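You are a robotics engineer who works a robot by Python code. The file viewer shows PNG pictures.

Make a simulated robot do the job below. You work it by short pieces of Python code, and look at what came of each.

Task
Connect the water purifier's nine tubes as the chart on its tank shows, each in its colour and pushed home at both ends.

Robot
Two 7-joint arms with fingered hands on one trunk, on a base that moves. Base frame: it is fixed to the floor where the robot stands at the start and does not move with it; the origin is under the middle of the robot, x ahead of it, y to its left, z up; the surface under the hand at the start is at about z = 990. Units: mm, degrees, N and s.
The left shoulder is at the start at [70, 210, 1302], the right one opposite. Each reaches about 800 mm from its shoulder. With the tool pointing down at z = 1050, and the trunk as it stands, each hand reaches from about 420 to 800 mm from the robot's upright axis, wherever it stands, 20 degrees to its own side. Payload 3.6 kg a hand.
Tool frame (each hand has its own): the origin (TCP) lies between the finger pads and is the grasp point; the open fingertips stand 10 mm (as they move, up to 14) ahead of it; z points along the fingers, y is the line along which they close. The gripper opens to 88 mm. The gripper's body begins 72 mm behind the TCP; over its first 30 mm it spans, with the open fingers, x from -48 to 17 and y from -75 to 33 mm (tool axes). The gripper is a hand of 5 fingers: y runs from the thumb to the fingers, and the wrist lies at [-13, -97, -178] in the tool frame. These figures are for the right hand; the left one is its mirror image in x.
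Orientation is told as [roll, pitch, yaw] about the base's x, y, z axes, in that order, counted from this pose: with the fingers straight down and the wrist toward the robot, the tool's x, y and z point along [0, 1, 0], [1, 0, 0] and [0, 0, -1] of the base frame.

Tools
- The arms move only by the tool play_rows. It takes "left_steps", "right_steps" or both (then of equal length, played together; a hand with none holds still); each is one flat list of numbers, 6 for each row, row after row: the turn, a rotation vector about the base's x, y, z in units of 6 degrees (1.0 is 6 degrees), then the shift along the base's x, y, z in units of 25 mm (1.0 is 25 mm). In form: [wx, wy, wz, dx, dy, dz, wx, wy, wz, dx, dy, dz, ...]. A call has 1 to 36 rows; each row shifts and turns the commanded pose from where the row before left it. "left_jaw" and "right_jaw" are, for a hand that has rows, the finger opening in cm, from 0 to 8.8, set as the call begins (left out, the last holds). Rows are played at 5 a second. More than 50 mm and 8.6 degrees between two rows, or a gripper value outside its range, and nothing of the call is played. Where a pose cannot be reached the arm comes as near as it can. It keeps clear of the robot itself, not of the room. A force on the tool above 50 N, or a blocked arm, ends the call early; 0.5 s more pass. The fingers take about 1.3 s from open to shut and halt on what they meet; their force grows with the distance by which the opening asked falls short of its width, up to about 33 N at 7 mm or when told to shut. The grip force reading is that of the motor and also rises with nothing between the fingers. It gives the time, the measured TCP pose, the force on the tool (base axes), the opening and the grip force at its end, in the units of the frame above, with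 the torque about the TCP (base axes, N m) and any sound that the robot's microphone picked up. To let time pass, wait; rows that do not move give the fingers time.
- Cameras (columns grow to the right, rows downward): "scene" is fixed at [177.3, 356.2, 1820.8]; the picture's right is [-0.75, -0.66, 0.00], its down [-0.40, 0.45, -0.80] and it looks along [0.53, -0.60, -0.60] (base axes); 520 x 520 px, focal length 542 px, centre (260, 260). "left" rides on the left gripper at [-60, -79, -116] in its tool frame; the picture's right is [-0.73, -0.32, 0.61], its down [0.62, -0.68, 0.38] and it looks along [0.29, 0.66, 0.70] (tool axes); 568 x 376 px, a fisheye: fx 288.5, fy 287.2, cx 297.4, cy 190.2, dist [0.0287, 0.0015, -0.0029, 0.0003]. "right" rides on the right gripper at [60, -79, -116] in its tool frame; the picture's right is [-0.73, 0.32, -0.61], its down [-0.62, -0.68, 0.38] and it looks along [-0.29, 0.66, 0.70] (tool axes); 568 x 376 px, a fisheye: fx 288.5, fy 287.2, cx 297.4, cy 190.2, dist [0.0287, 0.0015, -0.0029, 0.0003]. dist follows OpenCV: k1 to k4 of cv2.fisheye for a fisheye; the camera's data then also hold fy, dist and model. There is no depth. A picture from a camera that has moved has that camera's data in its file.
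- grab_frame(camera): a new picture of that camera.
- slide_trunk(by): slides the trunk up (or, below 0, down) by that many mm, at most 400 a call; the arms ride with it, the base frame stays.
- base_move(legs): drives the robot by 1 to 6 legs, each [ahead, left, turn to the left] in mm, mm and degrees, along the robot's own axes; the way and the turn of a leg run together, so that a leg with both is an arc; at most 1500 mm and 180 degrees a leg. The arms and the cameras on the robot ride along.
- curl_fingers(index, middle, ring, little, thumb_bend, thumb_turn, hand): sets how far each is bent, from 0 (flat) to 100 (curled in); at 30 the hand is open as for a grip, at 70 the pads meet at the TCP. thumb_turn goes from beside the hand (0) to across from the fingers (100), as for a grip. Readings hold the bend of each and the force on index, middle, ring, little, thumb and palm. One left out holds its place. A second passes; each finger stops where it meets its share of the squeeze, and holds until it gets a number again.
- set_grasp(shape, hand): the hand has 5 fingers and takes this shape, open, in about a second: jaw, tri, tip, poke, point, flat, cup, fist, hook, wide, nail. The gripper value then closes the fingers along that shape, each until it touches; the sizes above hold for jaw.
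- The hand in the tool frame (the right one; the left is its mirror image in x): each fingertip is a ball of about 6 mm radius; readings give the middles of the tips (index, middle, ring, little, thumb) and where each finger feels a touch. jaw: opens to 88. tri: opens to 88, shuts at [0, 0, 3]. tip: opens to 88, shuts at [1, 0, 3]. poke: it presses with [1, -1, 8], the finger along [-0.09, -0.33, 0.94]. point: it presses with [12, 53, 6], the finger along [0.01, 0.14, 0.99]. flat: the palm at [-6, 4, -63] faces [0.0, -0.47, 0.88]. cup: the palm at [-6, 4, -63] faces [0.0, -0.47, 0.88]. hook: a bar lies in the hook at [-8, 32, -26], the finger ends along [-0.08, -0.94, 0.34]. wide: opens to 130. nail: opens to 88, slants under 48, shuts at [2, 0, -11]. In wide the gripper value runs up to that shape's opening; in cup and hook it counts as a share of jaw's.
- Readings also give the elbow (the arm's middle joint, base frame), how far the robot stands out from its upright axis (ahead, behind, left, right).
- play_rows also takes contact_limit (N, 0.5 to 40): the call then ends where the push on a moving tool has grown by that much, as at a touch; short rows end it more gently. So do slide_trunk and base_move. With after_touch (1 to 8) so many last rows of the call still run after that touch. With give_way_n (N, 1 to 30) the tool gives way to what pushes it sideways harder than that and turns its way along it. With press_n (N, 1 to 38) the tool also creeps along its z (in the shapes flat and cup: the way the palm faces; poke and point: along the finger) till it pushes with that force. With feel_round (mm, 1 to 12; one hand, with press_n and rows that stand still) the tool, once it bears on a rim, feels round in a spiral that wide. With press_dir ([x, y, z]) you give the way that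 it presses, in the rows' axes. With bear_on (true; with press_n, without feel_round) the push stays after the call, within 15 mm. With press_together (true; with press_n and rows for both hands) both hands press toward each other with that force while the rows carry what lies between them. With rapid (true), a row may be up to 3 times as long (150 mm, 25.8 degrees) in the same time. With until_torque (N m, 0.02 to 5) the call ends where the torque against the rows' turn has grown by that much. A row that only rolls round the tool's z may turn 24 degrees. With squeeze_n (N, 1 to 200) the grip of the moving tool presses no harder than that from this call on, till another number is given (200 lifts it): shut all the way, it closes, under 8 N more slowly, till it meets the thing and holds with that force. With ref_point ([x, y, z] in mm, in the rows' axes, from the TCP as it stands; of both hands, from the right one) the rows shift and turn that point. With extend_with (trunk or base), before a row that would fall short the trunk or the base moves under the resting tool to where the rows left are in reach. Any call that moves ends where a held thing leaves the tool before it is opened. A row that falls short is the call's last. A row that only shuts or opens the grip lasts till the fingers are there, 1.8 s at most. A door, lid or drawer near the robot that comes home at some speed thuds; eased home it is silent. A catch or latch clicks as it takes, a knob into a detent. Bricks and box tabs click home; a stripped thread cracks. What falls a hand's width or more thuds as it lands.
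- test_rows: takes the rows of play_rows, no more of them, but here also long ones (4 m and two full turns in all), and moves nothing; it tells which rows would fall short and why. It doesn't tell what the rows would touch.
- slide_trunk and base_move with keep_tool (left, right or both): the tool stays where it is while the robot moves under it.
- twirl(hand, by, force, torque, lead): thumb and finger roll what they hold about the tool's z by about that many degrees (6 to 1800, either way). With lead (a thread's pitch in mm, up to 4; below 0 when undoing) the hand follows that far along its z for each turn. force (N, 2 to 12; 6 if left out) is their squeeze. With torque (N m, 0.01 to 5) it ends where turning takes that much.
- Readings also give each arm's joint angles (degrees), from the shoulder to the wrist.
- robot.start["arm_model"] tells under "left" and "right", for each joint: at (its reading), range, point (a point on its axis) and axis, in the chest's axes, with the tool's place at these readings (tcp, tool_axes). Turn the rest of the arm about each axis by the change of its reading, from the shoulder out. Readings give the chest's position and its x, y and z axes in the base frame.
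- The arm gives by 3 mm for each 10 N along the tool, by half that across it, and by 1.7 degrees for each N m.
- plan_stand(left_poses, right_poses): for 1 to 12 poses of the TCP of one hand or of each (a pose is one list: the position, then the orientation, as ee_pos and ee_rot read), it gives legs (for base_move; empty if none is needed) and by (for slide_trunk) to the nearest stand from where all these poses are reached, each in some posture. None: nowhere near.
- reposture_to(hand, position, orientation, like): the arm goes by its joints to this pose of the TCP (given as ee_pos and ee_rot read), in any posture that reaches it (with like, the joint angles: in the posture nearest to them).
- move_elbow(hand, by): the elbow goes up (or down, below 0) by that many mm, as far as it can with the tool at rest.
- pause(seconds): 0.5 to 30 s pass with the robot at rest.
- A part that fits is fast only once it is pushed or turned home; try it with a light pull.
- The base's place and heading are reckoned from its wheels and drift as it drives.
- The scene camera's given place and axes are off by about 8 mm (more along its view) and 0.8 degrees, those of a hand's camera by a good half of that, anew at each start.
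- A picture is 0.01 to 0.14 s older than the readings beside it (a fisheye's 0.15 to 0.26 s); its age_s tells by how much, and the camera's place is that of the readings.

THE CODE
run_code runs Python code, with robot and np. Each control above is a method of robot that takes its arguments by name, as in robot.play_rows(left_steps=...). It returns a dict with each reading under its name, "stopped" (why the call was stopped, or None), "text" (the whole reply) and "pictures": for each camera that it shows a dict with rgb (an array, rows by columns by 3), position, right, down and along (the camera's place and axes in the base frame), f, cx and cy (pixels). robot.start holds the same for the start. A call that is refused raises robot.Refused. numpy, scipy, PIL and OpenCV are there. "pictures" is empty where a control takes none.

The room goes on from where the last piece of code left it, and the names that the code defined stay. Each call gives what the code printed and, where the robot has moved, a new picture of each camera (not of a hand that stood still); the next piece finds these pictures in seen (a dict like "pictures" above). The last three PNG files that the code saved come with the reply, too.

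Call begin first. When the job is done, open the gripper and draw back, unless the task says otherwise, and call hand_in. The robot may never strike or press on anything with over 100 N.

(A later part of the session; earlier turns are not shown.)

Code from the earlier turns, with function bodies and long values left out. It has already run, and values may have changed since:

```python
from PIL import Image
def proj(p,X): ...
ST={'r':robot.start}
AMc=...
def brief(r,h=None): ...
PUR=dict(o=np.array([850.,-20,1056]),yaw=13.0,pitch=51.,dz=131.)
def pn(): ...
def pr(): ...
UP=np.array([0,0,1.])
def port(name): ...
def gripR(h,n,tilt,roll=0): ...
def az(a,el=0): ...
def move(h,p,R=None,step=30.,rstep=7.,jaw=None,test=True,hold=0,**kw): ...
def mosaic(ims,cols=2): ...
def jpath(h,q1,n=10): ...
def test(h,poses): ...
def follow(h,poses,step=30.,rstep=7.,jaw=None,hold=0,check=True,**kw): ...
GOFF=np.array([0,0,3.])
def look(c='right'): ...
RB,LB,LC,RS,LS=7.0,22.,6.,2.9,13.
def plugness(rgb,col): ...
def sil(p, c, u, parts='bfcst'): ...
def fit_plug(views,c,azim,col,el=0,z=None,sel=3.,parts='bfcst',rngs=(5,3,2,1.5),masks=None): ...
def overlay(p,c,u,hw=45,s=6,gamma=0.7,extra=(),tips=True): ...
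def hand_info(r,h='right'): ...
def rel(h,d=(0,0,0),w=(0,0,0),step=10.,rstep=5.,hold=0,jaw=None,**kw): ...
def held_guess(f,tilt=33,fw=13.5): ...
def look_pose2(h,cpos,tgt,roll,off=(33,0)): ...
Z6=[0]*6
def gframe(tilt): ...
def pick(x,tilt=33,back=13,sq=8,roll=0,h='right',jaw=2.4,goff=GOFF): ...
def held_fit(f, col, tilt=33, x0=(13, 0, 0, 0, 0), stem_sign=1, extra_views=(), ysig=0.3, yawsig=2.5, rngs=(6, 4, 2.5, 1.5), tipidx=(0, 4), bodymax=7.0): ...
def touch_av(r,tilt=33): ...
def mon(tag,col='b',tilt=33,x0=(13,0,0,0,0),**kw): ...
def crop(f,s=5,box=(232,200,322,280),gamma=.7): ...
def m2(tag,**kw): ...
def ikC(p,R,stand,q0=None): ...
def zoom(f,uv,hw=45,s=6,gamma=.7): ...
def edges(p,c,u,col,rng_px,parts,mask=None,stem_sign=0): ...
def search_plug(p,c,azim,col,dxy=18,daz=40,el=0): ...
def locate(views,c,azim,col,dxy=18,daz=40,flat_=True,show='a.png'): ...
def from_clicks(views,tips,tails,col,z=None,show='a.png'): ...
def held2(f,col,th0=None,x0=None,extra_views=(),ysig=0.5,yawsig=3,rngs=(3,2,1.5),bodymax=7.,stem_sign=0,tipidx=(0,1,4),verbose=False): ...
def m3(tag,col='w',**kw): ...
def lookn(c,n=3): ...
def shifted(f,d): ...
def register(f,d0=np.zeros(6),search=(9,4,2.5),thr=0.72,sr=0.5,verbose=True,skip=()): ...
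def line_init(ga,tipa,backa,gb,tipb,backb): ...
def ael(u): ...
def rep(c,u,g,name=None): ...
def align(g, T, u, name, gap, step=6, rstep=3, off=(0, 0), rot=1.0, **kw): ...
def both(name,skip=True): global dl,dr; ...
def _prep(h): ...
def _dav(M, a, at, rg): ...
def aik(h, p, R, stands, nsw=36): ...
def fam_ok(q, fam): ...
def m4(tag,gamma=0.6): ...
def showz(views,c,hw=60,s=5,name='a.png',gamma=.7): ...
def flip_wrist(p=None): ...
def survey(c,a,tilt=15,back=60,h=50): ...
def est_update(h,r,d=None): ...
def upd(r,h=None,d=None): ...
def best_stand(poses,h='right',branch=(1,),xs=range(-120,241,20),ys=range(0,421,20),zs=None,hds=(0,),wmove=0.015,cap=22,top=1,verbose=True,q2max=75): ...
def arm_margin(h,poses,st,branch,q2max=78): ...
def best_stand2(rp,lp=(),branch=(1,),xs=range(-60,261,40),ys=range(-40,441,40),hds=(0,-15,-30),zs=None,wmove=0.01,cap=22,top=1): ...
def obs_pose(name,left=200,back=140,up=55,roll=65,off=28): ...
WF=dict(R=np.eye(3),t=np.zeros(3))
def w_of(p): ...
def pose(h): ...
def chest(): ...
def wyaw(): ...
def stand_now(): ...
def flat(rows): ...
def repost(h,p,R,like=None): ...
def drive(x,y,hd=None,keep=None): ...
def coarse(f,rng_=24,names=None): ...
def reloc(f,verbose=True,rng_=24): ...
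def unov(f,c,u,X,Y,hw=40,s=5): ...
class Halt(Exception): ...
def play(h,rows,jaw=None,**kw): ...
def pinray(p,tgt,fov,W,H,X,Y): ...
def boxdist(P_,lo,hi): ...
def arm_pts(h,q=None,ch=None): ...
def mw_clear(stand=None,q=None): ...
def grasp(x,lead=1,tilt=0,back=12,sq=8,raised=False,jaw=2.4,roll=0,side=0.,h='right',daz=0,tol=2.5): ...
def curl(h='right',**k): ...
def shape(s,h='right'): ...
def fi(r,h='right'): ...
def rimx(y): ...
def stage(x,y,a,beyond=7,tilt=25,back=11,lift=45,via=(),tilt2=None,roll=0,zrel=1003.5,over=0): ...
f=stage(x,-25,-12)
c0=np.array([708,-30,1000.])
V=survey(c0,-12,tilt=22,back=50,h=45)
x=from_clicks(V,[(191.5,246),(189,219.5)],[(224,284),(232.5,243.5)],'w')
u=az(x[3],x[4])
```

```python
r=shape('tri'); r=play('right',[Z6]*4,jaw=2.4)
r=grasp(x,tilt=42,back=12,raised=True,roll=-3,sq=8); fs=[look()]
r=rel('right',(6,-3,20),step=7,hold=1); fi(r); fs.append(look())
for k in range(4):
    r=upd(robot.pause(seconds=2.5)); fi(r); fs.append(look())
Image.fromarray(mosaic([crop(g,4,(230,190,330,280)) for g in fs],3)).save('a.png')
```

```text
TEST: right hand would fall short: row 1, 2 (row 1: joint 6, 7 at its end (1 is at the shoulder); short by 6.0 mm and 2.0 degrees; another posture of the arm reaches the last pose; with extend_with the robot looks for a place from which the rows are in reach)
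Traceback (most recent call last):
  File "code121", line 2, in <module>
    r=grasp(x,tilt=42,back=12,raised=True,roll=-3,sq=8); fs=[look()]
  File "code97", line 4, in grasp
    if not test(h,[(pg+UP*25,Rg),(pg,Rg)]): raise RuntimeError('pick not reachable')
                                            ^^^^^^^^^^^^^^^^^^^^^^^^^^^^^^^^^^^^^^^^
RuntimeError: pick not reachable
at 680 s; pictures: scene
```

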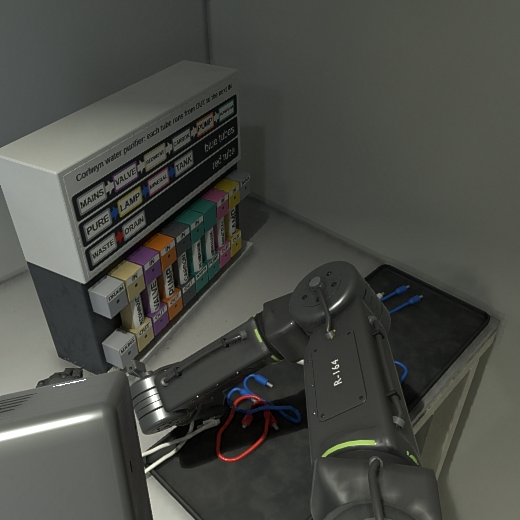

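```python
def gpose(x,tilt=42,back=12,roll=-3,daz=0):
    u=az(x[3]+daz,x[4]); R=gripR('right',u,tilt,roll); return np.array(x[:3])-back*az(x[3],x[4])-R@GOFF,R
s0=np.array([stand_now()]); brief(ST['r'],'right')
for tilt in (36,42,48):
  for roll in (-3,4):
    for da in (0,6,12):
        p,R=gpose(x,tilt,12,roll,da); o=[arm_margin('right',[(p,R),(p+UP*25,R)],s0,(b,)) for b in (0,1)]
        print(tilt,roll,da,[(t.round()[0],q[0][0].round().astype(int).tolist()) for t,q in o])
p,R=gpose(x); best_stand2([(p,R),(p+UP*25,R)],xs=range(100,261,20),ys=range(300,461,20),top=3)
print(AMc['right']['rg'])
```

```text
right pos [653.1, -24.7, 1044.1] rot [21.8, 2.0, -102.7] F [0.2, 0.2, 0.0] open 22.8 grip 0.1 q [91.4, 40.4, -126.8, 101.0, 49.5, -80.8, 170.9] elbow [409.7, -66.9, 1381.1]
stopped None base [208.1, 392.4, -15.5] out [655.0, 267.0, 295.0, 471.0] chest [212.6, 392.3, 1392.3]
36 -3 0 [(np.float64(4.0), [90, 19, -140, 73, -109, 73, -10]), (np.float64(2.0), [90, 19, -140, 73, 71, -73, 170])]
36 -3 6 [(np.float64(5.0), [91, 21, -141, 77, -113, 70, -11]), (np.float64(5.0), [86, 25, -131, 77, 60, -76, 166])]
36 -3 12 [(np.float64(8.0), [87, 27, -133, 80, -124, 73, -16]), (np.float64(7.0), [87, 27, -133, 80, 56, -73, 164])]
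36 4 0 [(np.float64(8.0), [88, 26, -131, 75, -112, 73, -11]), (np.float64(3.0), [88, 26, -131, 75, 68, -73, 169])]
36 4 6 [(np.float64(11.0), [89, 28, -132, 78, -116, 70, -14]), (np.float64(5.0), [89, 28, -132, 78, 64, -70, 166])]
36 4 12 [(np.float64(10.0), [89, 29, -133, 81, -119, 67, -16]), (np.float64(8.0), [84, 33, -123, 81, 54, -73, 160])]
42 -3 0 [(np.float64(3.0), [90, 20, -141, 77, -115, 73, -1]), (np.float64(-3.0), [80, 28, -120, 77, 51, -84, 172])]
42 -3 6 [(np.float64(5.0), [91, 22, -142, 80, -120, 70, -2]), (np.float64(-0.0), [81, 30, -122, 80, 47, -81, 170])]
42 -3 12 [(np.float64(8.0), [87, 29, -133, 84, -131, 73, -8]), (np.float64(3.0), [81, 33, -123, 84, 43, -78, 167])]
42 4 0 [(np.float64(8.0), [88, 27, -132, 79, -119, 73, -2]), (np.float64(-3.0), [82, 30, -122, 79, 55, -78, 174])]
42 4 6 [(np.float64(10.0), [88, 29, -133, 82, -123, 70, -5]), (np.float64(0.0), [83, 32, -123, 82, 51, -76, 171])]
42 4 12 [(np.float64(9.0), [89, 30, -134, 84, -127, 67, -7]), (np.float64(3.0), [76, 38, -112, 84, 42, -77, 163])]
48 -3 0 [(np.float64(2.0), [89, 21, -141, 80, -122, 74, 7]), (np.float64(-1.0), [89, 21, -141, 80, 58, -74, -173])]
48 -3 6 [(np.float64(5.0), [90, 23, -142, 83, -127, 72, 6]), (np.float64(-2.0), [90, 23, -142, 83, 53, -72, -174])]
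48 -3 12 [(np.float64(7.0), [86, 30, -133, 87, -138, 74, 0]), (np.float64(-2.0), [72, 37, -111, 87, 30, -82, 168])]
48 4 0 [(np.float64(7.0), [87, 27, -133, 82, -125, 74, 6]), (np.float64(1.0), [92, 23, -142, 82, 61, -68, -170])]
48 4 6 [(np.float64(9.0), [88, 29, -134, 85, -130, 71, 4]), (np.float64(-0.0), [92, 24, -143, 85, 56, -65, -172])]
48 4 12 [(np.float64(8.0), [88, 32, -135, 87, -134, 68, 2]), (np.float64(1.0), [74, 39, -112, 87, 35, -77, 170])]
stand [ 140.  460.  -15. 1392.] margin R 12 L 0 (now -3 ) [[79, 15, -133, 41, 69, -65, 153], [82, 19, -129, 48, 65, -69, 154]]
stand [ 160.  460.  -15. 1392.] margin R 12 L 0 (now -3 ) [[80, 21, -128, 52, 61, -69, 158], [86, 22, -133, 57, 65, -69, 159]]
stand [ 140.  440.  -15. 1392.] margin R 11 L 0 (now -3 ) [[81, 14, -135, 44, 70, -66, 156], [84, 17, -131, 50, 66, -70, 157]]
[[ -66.  170.]
 [ -23.  147.]
 [-147.  147.]
 [   2.  144.]
 [-164.  164.]
 [ -81.   81.]
 [-172.  172.]]
at 680 s; pictures: none, as the robot has not moved
```

```python
p,R=gpose(x,40,12,0,4)
st=np.array([(xx,yy,hd,1390) for xx in (110,140,170,200) for yy in (395,420) for hd in (-15,-22)],float)
t1,q1=arm_margin('right',[(p,R),(p+UP*25,R)],st,(1,)); tl,ql=arm_margin('left',[pose('left')],st,(0,1))
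def ppose(name,th,roll,gap=0,yaw=0):
    R=gripR('right',az(PUR['yaw']-yaw),th,roll); return port(name)-pn()*(gap+12)-R@GOFF,R
tt=[arm_margin('right',[ppose('L0',th,ro,g,8) for g in (0,30)],st,(1,))[0] for th,ro in ((45,10),(65,10),(65,25),(65,35))]
ta=[arm_margin('right',[ppose('L0',th,ro,g,8) for g in (0,30)],st,(0,))[0] for th,ro in ((45,10),(65,0),(65,25))]
for i,s in enumerate(st): print(s,'pick',round(t1[i]),'left',round(tl[i]),'mw',round(mw_clear(s,ql[0][i])),'portC',[round(t[i]) for t in tt],'portA',[round(t[i]) for t in ta])
```

```text
[ 110.  395.  -15. 1390.] pick -50 left 19 mw 167 portC [-50, -50, 17, -50] portA [-50, -50, 12]
[ 110.  395.  -22. 1390.] pick -50 left 34 mw 127 portC [-50, -50, -50, -50] portA [-50, -50, -50]
[ 110.  420.  -15. 1390.] pick -50 left -50 mw 210 portC [-50, -50, -50, -50] portA [-50, -50, -50]
[ 110.  420.  -22. 1390.] pick -50 left 28 mw 138 portC [-50, -50, -50, -50] portA [-50, -50, -50]
[ 140.  395.  -15. 1390.] pick 11 left 25 mw 124 portC [30, 23, 37, 38] portA [24, 17, 4]
[ 140.  395.  -22. 1390.] pick -50 left 38 mw 105 portC [-50, -50, -50, -50] portA [-50, -50, -50]
[ 140.  420.  -15. 1390.] pick 13 left 19 mw 136 portC [33, 26, 37, 39] portA [26, 17, 4]
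[ 140.  420.  -22. 1390.] pick -50 left 32 mw 108 portC [-50, -50, -50, -50] portA [-50, -50, -50]
[ 170.  395.  -15. 1390.] pick 7 left 29 mw 100 portC [26, 30, 36, 36] portA [20, 14, -1]
[ 170.  395.  -22. 1390.] pick 4 left 40 mw 86 portC [29, 16, 29, 35] portA [22, 7, 4]
[ 170.  420.  -15. 1390.] pick 9 left 23 mw 104 portC [29, 37, 38, 38] portA [20, 13, -1]
[ 170.  420.  -22. 1390.] pick 10 left 35 mw 85 portC [33, 19, 35, 37] portA [25, 9, 4]
[ 200.  395.  -15. 1390.] pick 2 left 31 mw 81 portC [22, 29, 32, 34] portA [16, 10, -6]
[ 200.  395.  -22. 1390.] pick 6 left 35 mw 83 portC [24, 29, 35, 35] portA [20, 13, -2]
[ 200.  420.  -15. 1390.] pick 4 left 26 mw 80 portC [26, 33, 36, 35] portA [16, 9, -5]
[ 200.  420.  -22. 1390.] pick 9 left 36 mw 78 portC [28, 32, 38, 38] portA [20, 13, -2]
at 680 s; pictures: none, as the robot has not moved
```

```python
r=rel('right',(40,-10,25),hold=1)
r=drive(146,408,-15,keep='left'); print('mw',mw_clear())
r=move('right',[665,-35,1055],gripR('right',az(-8),22,5),hold=2)
f=look(); g,d,obs=reloc(f); f=look()
p,R=gpose(x,40,12,0,4); r=move('right',p+UP*30-25*az(x[3]),R,hold=2); f2=look()
x2,n,e=fit_plug([f,f2],x[:3],x[3],'w',el=x[4],sel=3.,rngs=(3.5,2.5,2,1.5)); print(x2.round(1),n,e)
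Image.fromarray(mosaic([overlay(g,x2[:3],az(x2[3],x2[4]),hw=40,s=6) for g in (f,f2)],2)).save('a.png')
```

```text
base [ 147.8  411.3  -14.9 1392.7] None
mw 128.3955222443068
reg right [0.09 1.28 1.07 0.19 0.03 0.01] {'L0': 0.03, 'L1': 0.08, 'L2': 0.07, 'L3': 0.04}
[715.5 -35.  991.2 -21.6 -17.1] [44, 47] 0.31453082811055577
at 686 s; pictures: scene, right, a.png
```

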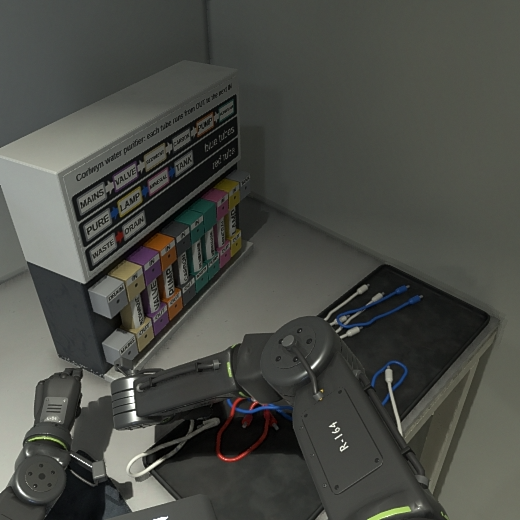

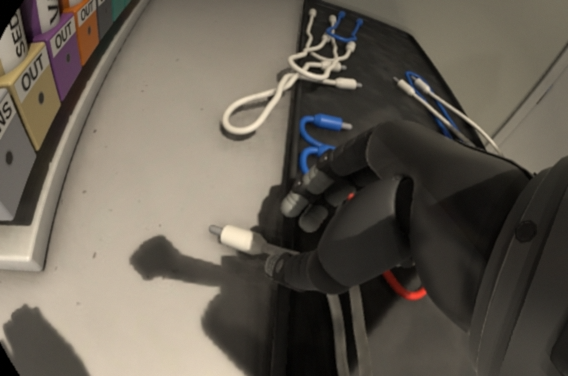

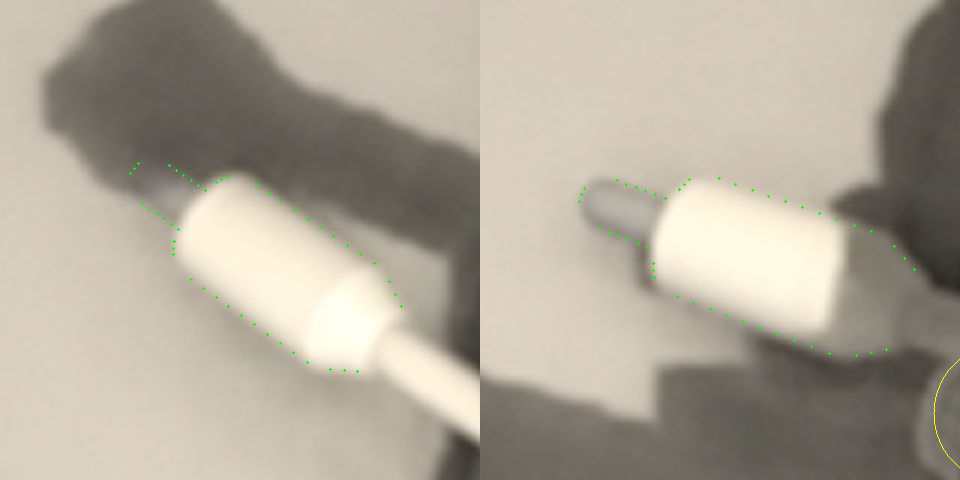

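```python
x2,n,e=fit_plug([f2],x[:3],x[3],'w',el=x[4],z=(997.4,0.2),sel=1.5,rngs=(3.5,2.5,2,1.5)); print(x2.round(1),n,e)
assert np.abs(x2-x)[:2].max()<4
x=x2.copy(); x[4]=-17.4
def vgrasp(x,tilt=40,back=12,roll=0,daz=0,sq=8,dz=-0.7):
    p,R=gpose(x,tilt,back,roll,daz)
    if not test('right',[(p+UP*25,R),(p,R)]): raise RuntimeError('pick not reachable')
    r=follow('right',[(p+UP*24,R),(p+UP*12,R)],hold=1,jaw=2.4,check=False)
    r=move('right',p+UP*dz,R,step=2,contact_limit=2.0,test=False); print('z-want',round(pose('right')[0][2]-p[2],1),r.get('right_touch'),r['stopped'] and r['stopped'][:20])
    if pose('right')[0][2]-p[2]>3.5: raise Halt('touched too high')
    f0=look()
    r=play('right',[Z6]*7,jaw=0,squeeze_n=sq); fi(r); return f0
fs=[vgrasp(x,40,12,0,4),look()]
r=rel('right',(6,-3,20),step=7,hold=1); fi(r); fs.append(look())
for k in range(3):
    r=upd(robot.pause(seconds=3)); fi(r); fs.append(look())
Image.fromarray(mosaic([crop(g,4,(230,190,330,280)) for g in fs],3)).save('a.png')
```

```text
[715.4 -31.9 997.4 -22.6 -17.6] [47] 0.3194548014793138
z-want -0.4 [None, [-10.5, 16.3, 9.1], None, None, None] None
t 691.6 bend [65.0, 66.0, 100.0, 100.0, 68.0, 100.0] ff [4.4, 2.7, 0.1, 0.0, 6.8, 0.0] tips [[8.6, 10.4, 4.0], [-7.1, 11.0, 3.2], [0.7, -10.9, 2.8]] F [0.11, -0.25, 1.95] [[7.0, 6.0, 5.6], [-6.2, 6.5, 1.9], None, None, [0.1, -5.7, 2.4]] None
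t 692.9 bend [65.0, 66.0, 100.0, 100.0, 68.0, 100.0] ff [3.6, 2.8, 0.1, 0.1, 6.2, 0.1] tips [[8.6, 10.4, 4.0], [-7.1, 11.0, 3.2], [0.7, -10.9, 2.8]] F [0.6, 0.5, 0.3] [[6.4, 5.8, 5.3], [-6.7, 6.5, 2.0], None, None, [0.3, -6.0, 3.6]] None
t 695.9 bend [65.0, 66.0, 100.0, 100.0, 68.0, 100.0] ff [4.2, 2.7, 0.0, 0.0, 6.4, 0.0] tips [[7.4, 10.3, 4.1], [-7.1, 11.0, 3.2], [0.7, -10.9, 2.8]] F [0.05, 0.12, -0.02] [[5.7, 5.6, 5.1], [-7.0, 7.9, 1.6], None, None, [0.7, -5.5, 4.5]] None
t 699.0 bend [66.0, 65.0, 100.0, 100.0, 68.0, 100.0] ff [3.7, 2.9, 0.0, 0.0, 6.2, 0.1] tips [[7.4, 9.2, 3.6], [-7.1, 10.8, 4.2], [1.0, -9.8, 3.0]] F [0.17, 0.18, -0.14] [[6.2, 6.2, 4.7], [-6.5, 6.9, 2.1], None, None, [-1.4, -5.7, 2.9]] None
t 702.0 bend [66.0, 65.0, 100.0, 100.0, 68.0, 100.0] ff [3.5, 2.9, 0.0, 0.0, 5.9, 0.0] tips [[7.4, 9.2, 3.6], [-7.1, 10.8, 4.2], [1.0, -9.8, 3.0]] F [-0.1, 0.06, -0.21] [[5.3, 5.3, 6.1], [-6.0, 7.2, 3.2], None, None, [0.6, -5.6, 3.9]] None
at 702 s; pictures: scene, right, a.png
```

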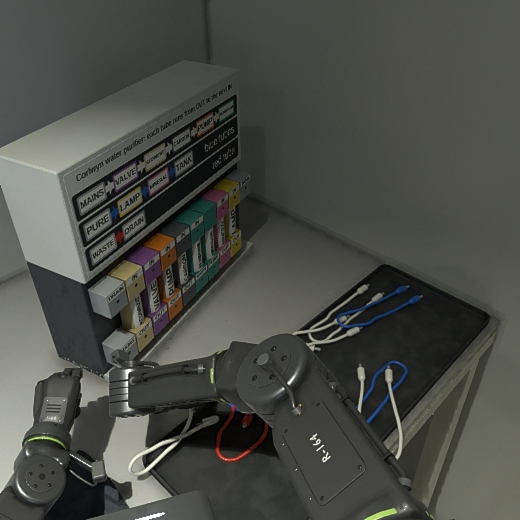

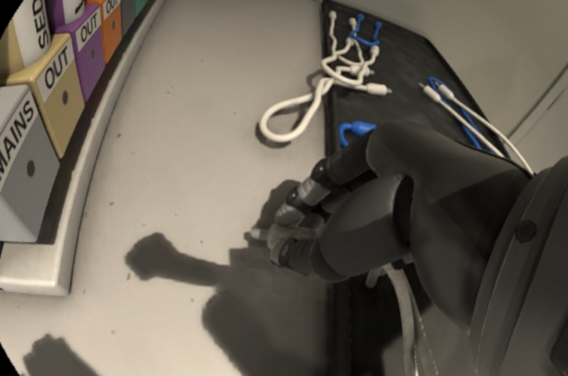

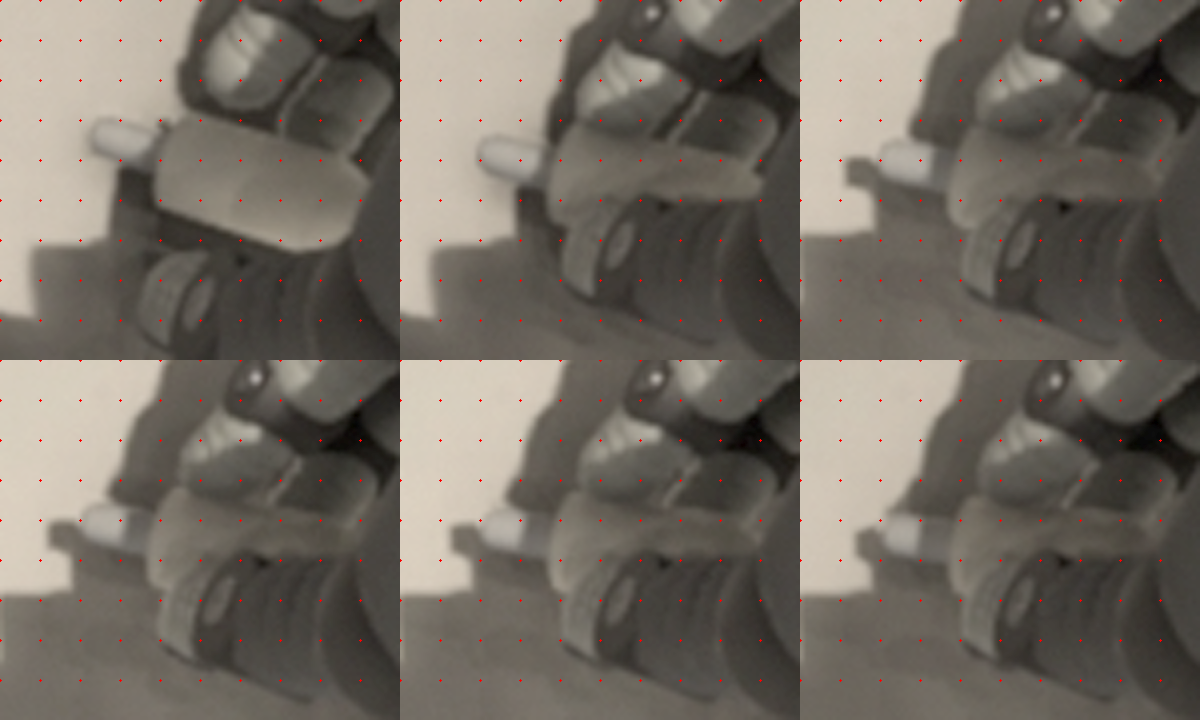

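```python
p,R=ppose('L0',46,8,13+22,6)
r=follow('right',[(pose('right')[0]+[25,0,25],gripR('right',az(-8),36,4)),(p,R)],step=12,rstep=4,hold=2); fi(r)
f=look(); g=lookn('left',2)
T0=port('L0')-pn()*22
Image.fromarray(mosaic([zoom(f,proj(f,T0)[0],50,6),zoom(g,proj(g,T0)[0],50,6)],2)).save('a.png')
```

```text
t 706.9 bend [68.0, 65.0, 100.0, 100.0, 68.0, 100.0] ff [3.6, 4.9, 0.0, 0.0, 7.5, 0.1] tips [[7.2, 7.5, 2.9], [-8.0, 10.8, 4.0], [-0.1, -9.0, 3.0]] F [0.7, 0.15, -0.7] [[4.4, 4.4, 5.3], [-6.7, 7.8, 2.7], None, None, [-0.8, -4.4, 3.6]] None
at 707 s; pictures: scene, right, a.png
```

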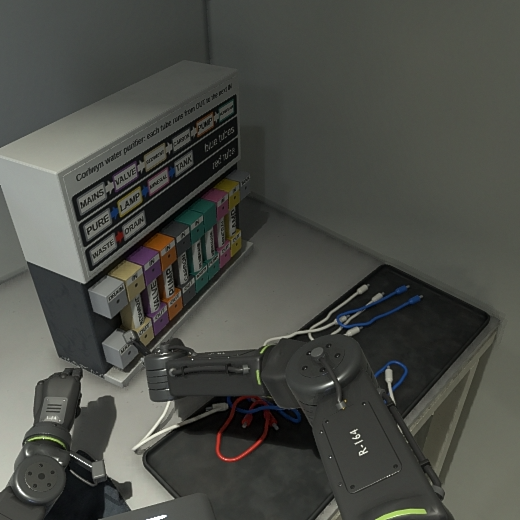

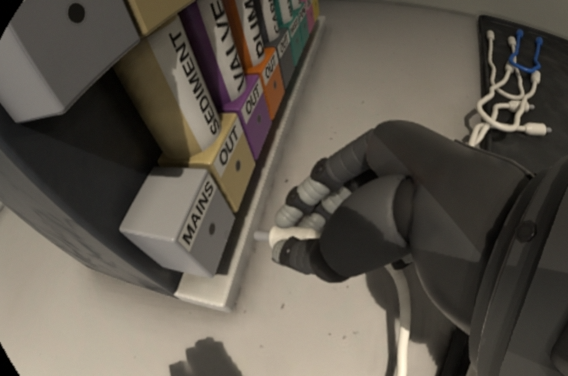

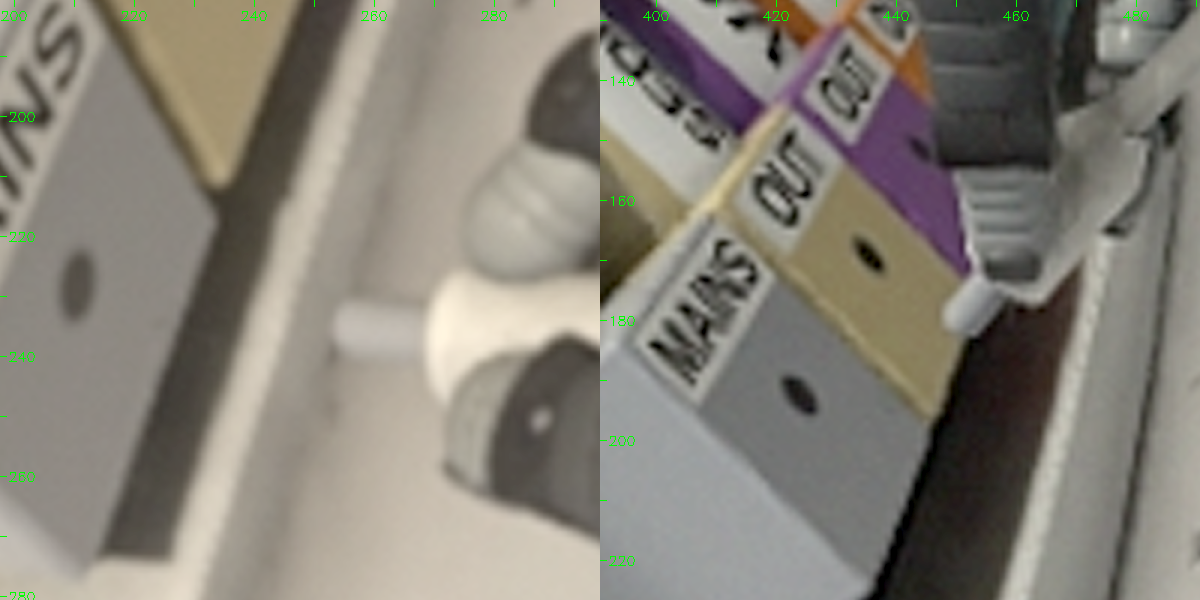

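```python
ga,da_,oa=register(f); 
d0,sc=coarse(g,12); gb,db_,ob=register(g,d0,search=(5,3,2.5))
T,u,e=line_init(ga,(254.5,235.3),(268,235.9),gb,(450.5,180.3),(467.5,160.5)); print(T,u,e)
rep(T-LS*u,u,ga,'L0'); print(LS)
Image.fromarray(mosaic([overlay(v,T-LS*u,u,hw=35,s=8) for v in (ga,gb)],2)).save('a.png')
```

```text
reg right [-1.87 -1.28  0.32  0.09  0.04 -0.23] {'L0': 0.03, 'L1': 0.08, 'L2': 0.1, 'L3': 0.04}
reg left [ 0.33 -0.54 -0.36 -0.06 -0.07 -0.22] {'L0': 0.04, 'L1': 0.06, 'U0': 0.04, 'U1': 0.08, 'U2': 0.03, 'U3': 0.05, 'U4': 0.04}
[ 812.58  -25.14 1051.21] [ 0.96  0.23 -0.14] [array([ 0.3, -0. ]), array([-0.2,  0.1])]
in tool: front [ 3.8  1.5 14.9] axis [ 0.57 -0.09  0.82] theta 55.0 yaw -5.2 at z=3: [-2.9  2.5  5.3]
tip rel port (n,r,up): [-25.49   2.87  -7.54] axis az/el err [ 0.4 -8.2]
13.0
at 707 s; pictures: a.png
```

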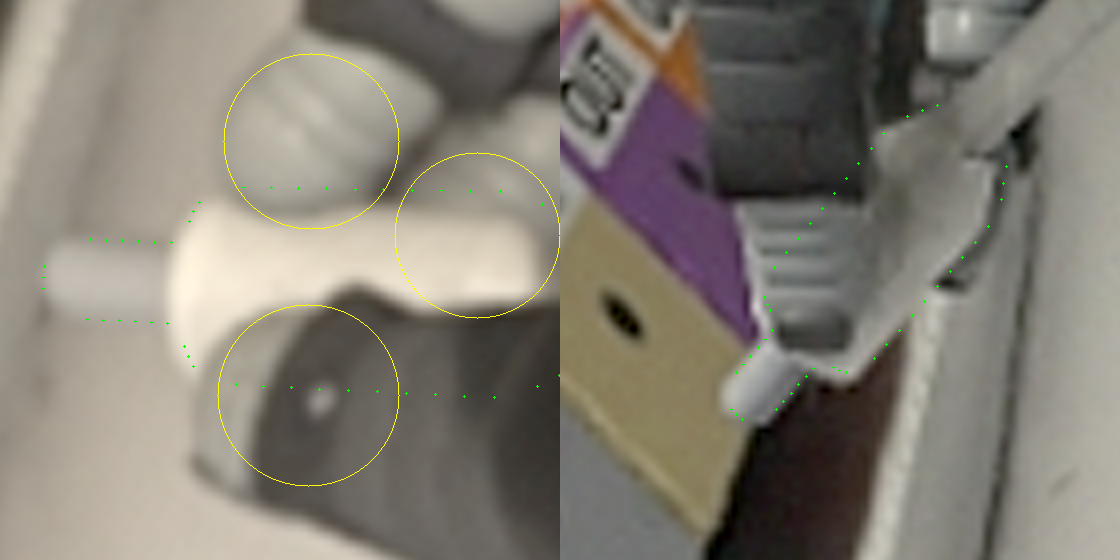

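```python
dl,dr=db_,da_
Tt=ga['tcp'][1].T@(T-ga['tcp'][0]); ut=ga['tcp'][1].T@u
r=align(ga,T,u,'L0',4,step=5,rstep=2.5); fi(r)
def view2(Tt,ut,hw=30,s=10):
    global dl,dr
    fl=lookn('left',3); fr=lookn('right',1)
    gl,dl,_=register(fl,dl,search=(3,2.5),verbose=False); gr,dr,_=register(fr,dr,search=(5,2.5))
    p,R=gr['tcp']; T=p+R@Tt; u=R@ut
    print('predicted tip px',proj(gr,T)[0].round(1),proj(gl,T)[0].round(1),'back px',proj(gr,T-13*u)[0].round(1),proj(gl,T-35*u)[0].round(1))
    Image.fromarray(mosaic([zoom(g,proj(g,T-6*u)[0],hw,s,0.8) for g in (gr,gl)])).save('a.png')
    Image.fromarray(mosaic([overlay(v,T-LS*u,u,hw=35,s=8) for v in (gr,gl)],2)).save('b.png'); return gr,gl
gr,gl=view2(Tt,ut)
```

```text
t 711.0 bend [70.0, 65.0, 100.0, 100.0, 68.0, 100.0] ff [3.5, 5.4, 0.1, 0.0, 6.4, 0.1] tips [[7.4, 7.0, 2.7], [-8.2, 11.9, 3.9], [0.9, -8.8, 2.3]] F [0.43, 0.03, -0.22] [[4.4, 4.9, 5.3], [-6.8, 8.0, 3.8], None, None, [-1.1, -5.5, 3.5]] None
reg right [-0.23 -0.93  0.36 -0.17  0.32 -0.05] {'L0': 0.04, 'L1': 0.08, 'L2': 0.08, 'L3': 0.1, 'U0': 0.01}
predicted tip px [254.8 235.3] [425.9 190.4] back px [275.1 236.1] [453.7 166.2]
at 711 s; pictures: scene, right, a.png, b.png
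```

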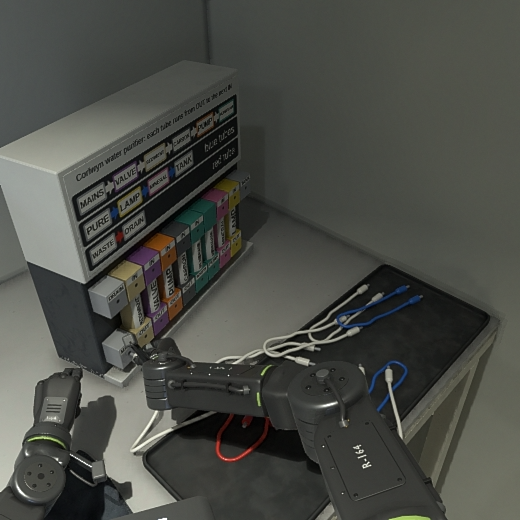

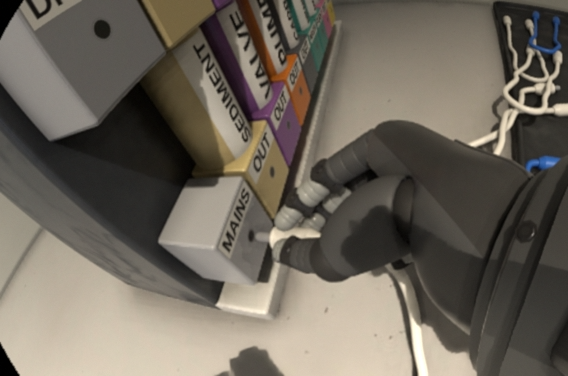

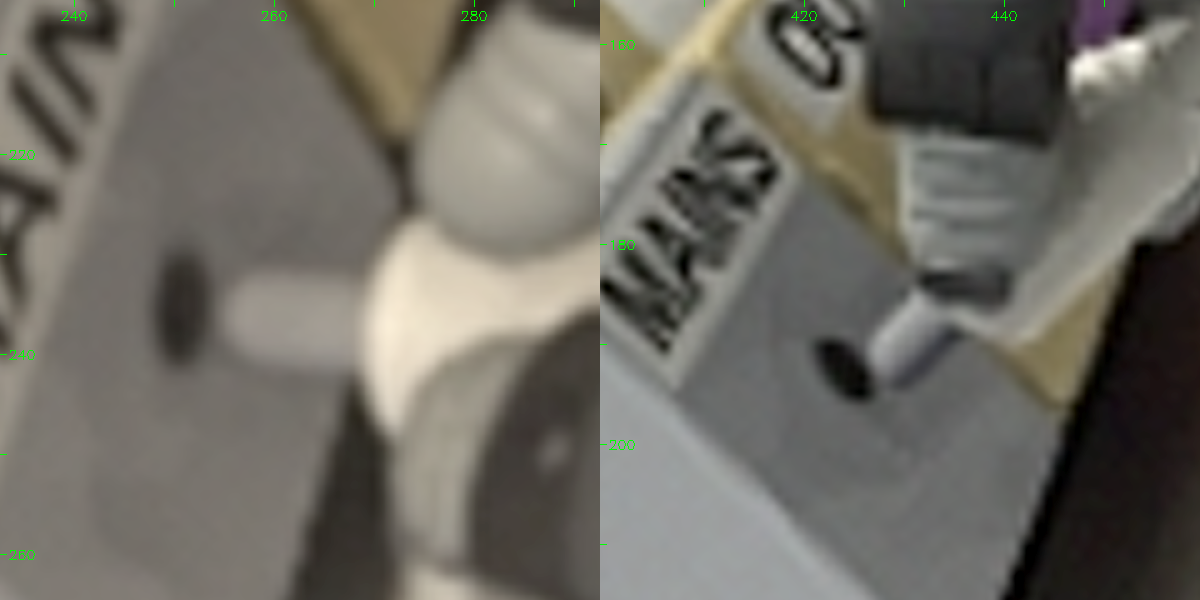

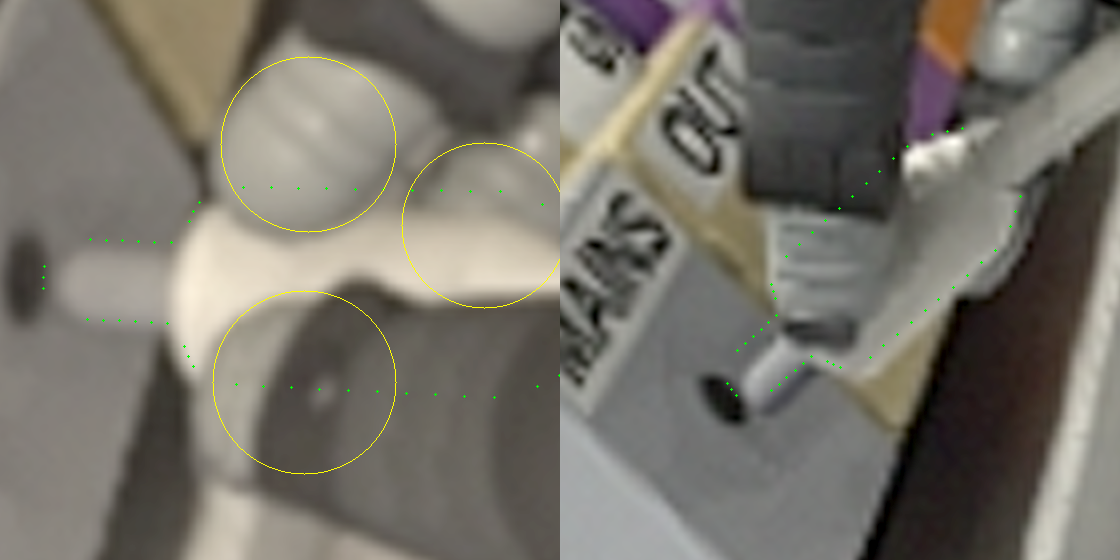

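```python
T,u,e=line_init(gr,(255.5,236.3),(268,236.9),gl,(427.8,192.0),(441.7,178.3)); print(e)
rep(T-LS*u,u,gr,'L0'); Tt=gr['tcp'][1].T@(T-gr['tcp'][0]); ut=gr['tcp'][1].T@u
r=align(gr,T,u,'L0',2,step=3,rstep=2,rot=0.7); fi(r); p0=pose('right')[0].copy()
def push(d,lim,step=1.5,**kw):
    r=rel('right',pn()*d,step=step,contact_limit=lim,hold=0,**kw); F=WF['R']@np.array(r['right_wrist_force'])
    print('adv',round((pose('right')[0]-p0)@pn(),1),'F(n,r,z)',np.round([F@pn(),F@pr(),F[2]],1),'ff',r['right_finger forces'],'stop' if r['stopped'] else '', r.get('heard','')); return r
r=push(10,3)
gr,gl=view2(Tt,ut)
```

```text
[array([ 0.5, -0.1]), array([-0.3,  0.1])]
in tool: front [ 3.   1.7 16.1] axis [ 0.52 -0.04  0.85] theta 58.7 yaw -2.4 at z=3: [-3.5  2.3  5.3]
tip rel port (n,r,up): [-2.58  0.55 -1.85] axis az/el err [-1.7 -4.3]
t 714.5 bend [70.0, 64.0, 100.0, 100.0, 68.0, 100.0] ff [3.2, 5.5, 0.1, 0.1, 6.5, 0.0] tips [[7.1, 6.3, 2.9], [-8.2, 11.9, 3.9], [0.9, -8.8, 2.3]] F [0.24, 0.25, -0.51] [[3.9, 5.2, 5.0], [-7.0, 8.2, 3.2], None, None, [-0.6, -4.8, 2.3]] None
adv 5.9 F(n,r,z) [-1.2 -0.7  0. ] ff [3.6, 5.5, 0.1, 0.0, 7.3, 0.0] stop 
reg right [ 1.1  -1.68 -0.19  0.07  0.34  0.01] {'L1': 0.05, 'L2': 0.19, 'L3': 0.06, 'U0': 0.0}
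predicted tip px [256.  236.2] [420.5 195. ] back px [275.1 237.1] [446.7 171.3]
at 716 s; pictures: scene, right, a.png, b.png
```

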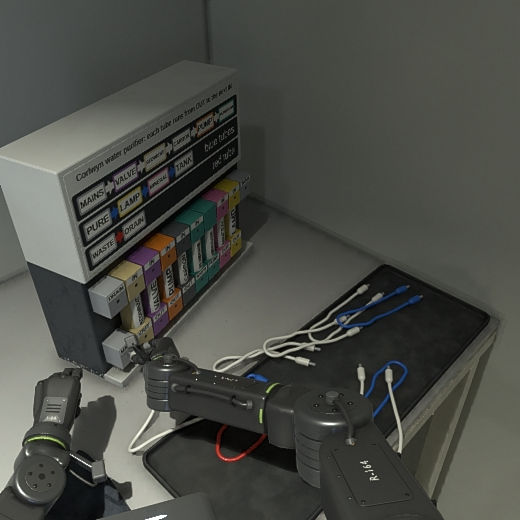

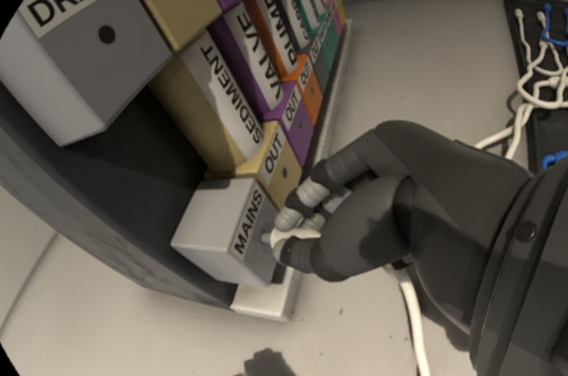

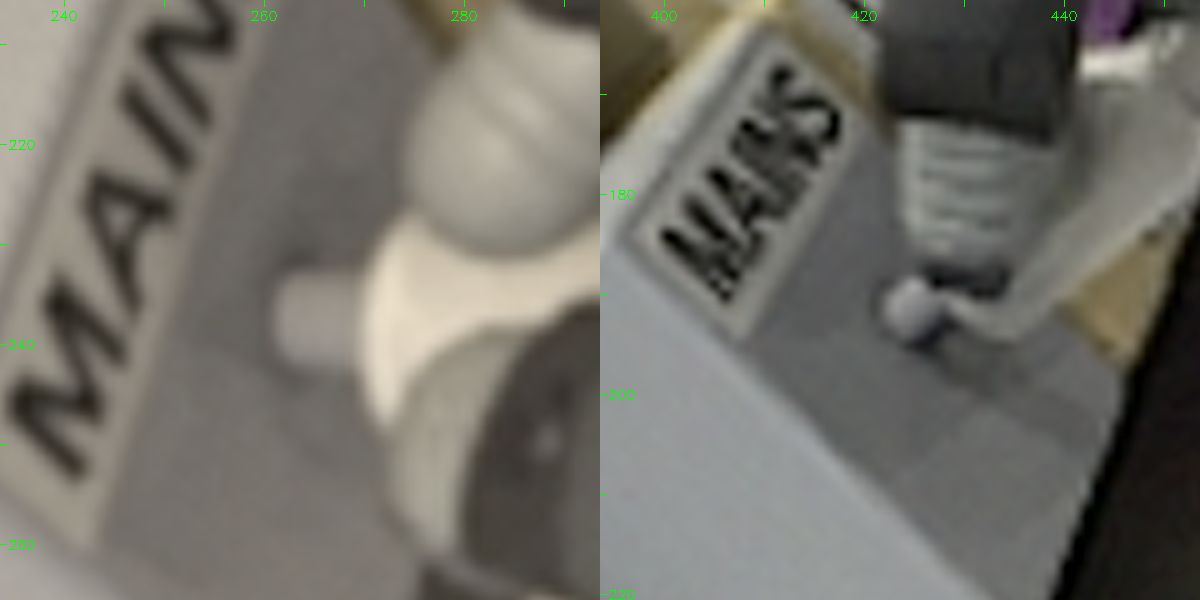

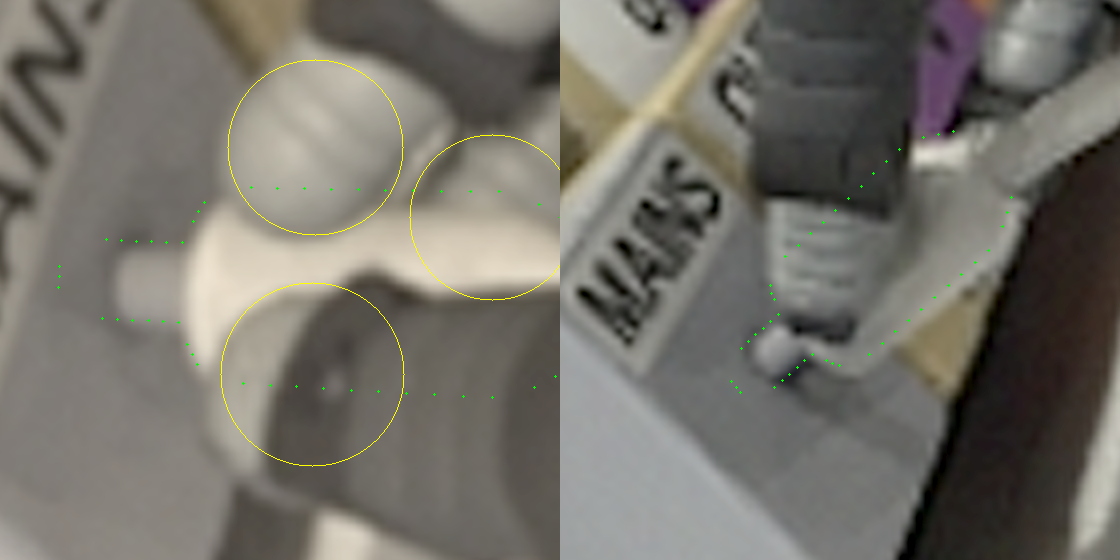

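```python
r=push(9,6,step=1.0); fi(r)
gr,gl=view2(Tt,ut)
```

```text
adv 9.7 F(n,r,z) [-2.8  0.5  1.4] ff [3.8, 6.0, 0.0, 0.0, 7.5, 0.0] stop 
t 718.8 bend [70.0, 64.0, 100.0, 100.0, 68.0, 100.0] ff [3.8, 6.0, 0.0, 0.0, 7.5, 0.0] tips [[7.1, 6.3, 2.9], [-8.2, 11.9, 3.9], [-0.3, -8.7, 2.1]] F [-2.6, -1.1, 1.4] [[4.4, 4.9, 6.3], [-7.1, 9.9, 2.5], None, None, [-1.5, -5.0, 3.2]] stopped in row 9 (right hand): the force on the tool changed by as much as was asked; the commanded pose now lies on the row's line, as far along as the tool got
reg right [ 1.35 -1.69  1.55  0.11  0.38  0.06] {'L1': 0.04, 'L2': 0.11, 'L3': 0.07, 'U0': 0.0}
predicted tip px [256.  236.2] [417.3 197.7] back px [275.1 237.1] [443.3 174.6]
at 719 s; pictures: scene, right, a.png, b.png
```

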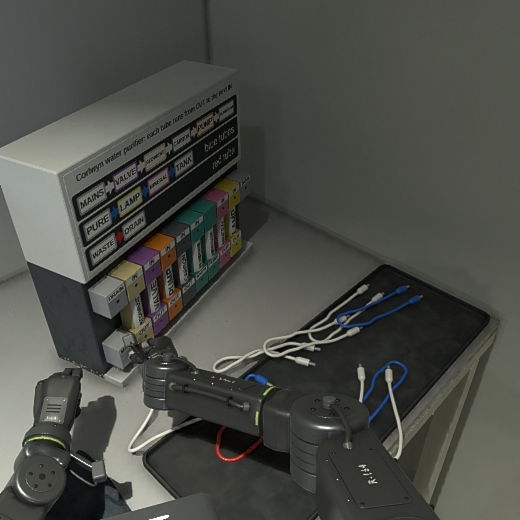

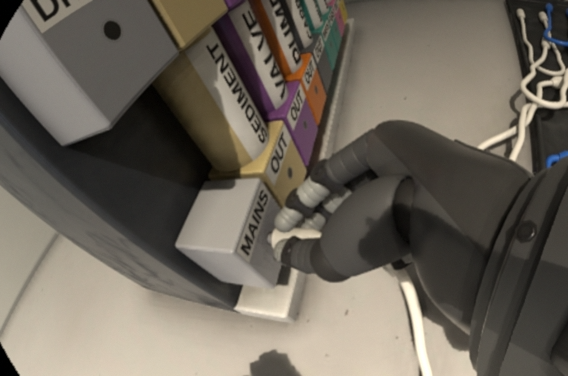

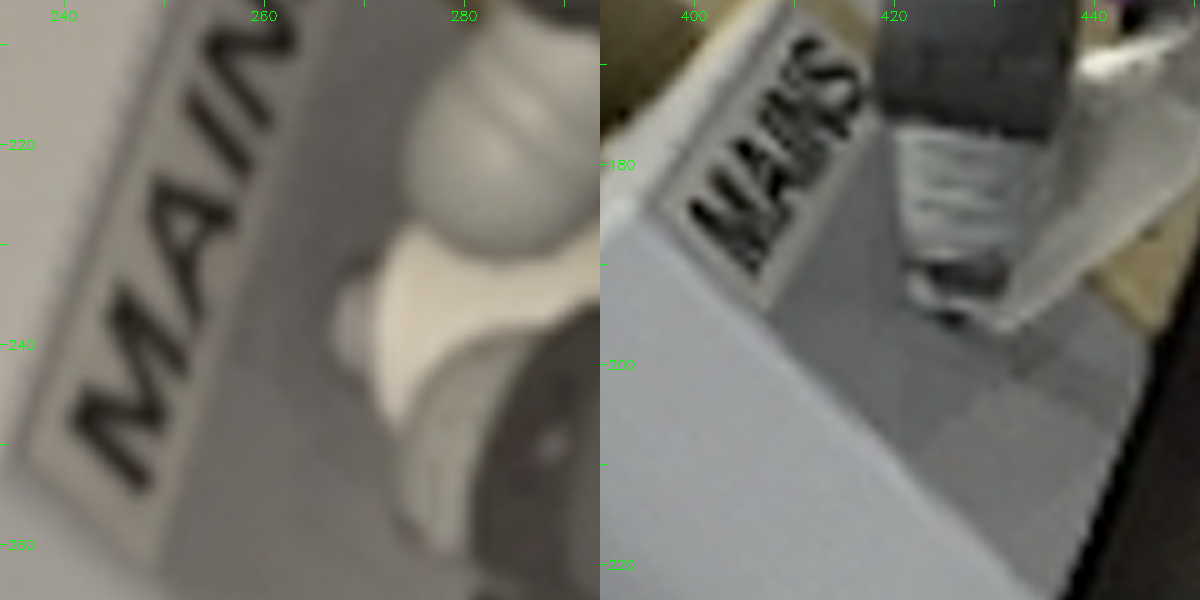

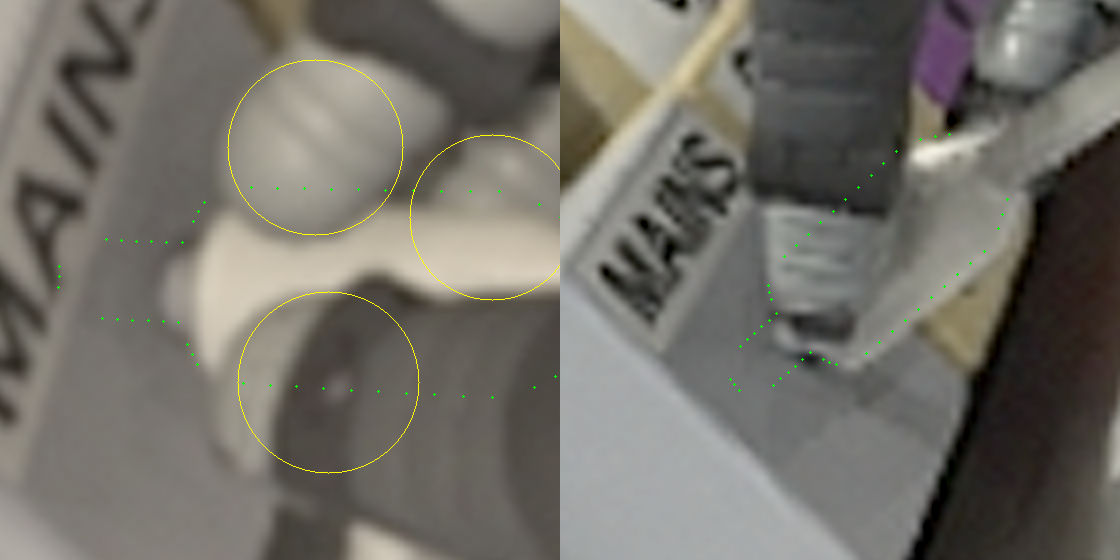

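```python
r=push(8,12,step=1.5); fi(r); print(r['text'][-300:])
gr,gl=view2(Tt,ut)
```

```text
adv 16.5 F(n,r,z) [-9.1  0.3  2.4] ff [3.1, 6.0, 0.1, 0.0, 8.6, 0.0]  
t 720.5 bend [71.0, 64.0, 100.0, 100.0, 68.0, 100.0] ff [3.1, 6.0, 0.1, 0.0, 8.6, 0.0] tips [[7.7, 4.2, 2.0], [-8.2, 11.9, 3.9], [-1.8, -8.9, 1.6]] F [-8.8, -2.2, 2.4] [[2.4, 4.5, 7.2], [-7.8, 8.9, 2.8], None, None, [-3.6, -3.8, 2.7]] None
ool's z of: [50.0, -40.0]
trunk travel left (down, up): [-930.0, 10.0]
robot x, y, heading: [145.2, 411.3, -15.4]
stands out: [781.0, 267.0, 269.0, 392.0]
chest position: [144.6, 406.4, 1394.5]
chest axes: [[0.9635, -0.2676, -0.0014], [0.2676, 0.9635, 0.0018], [0.0008, -0.0021, 1.0]]
stops so far: 1
register: too few 1
predicted tip px [256.  236.2] [410.3 201. ] back px [275.1 237.1] [434.9 178.8]
at 721 s; pictures: scene, right, a.png, b.png
```

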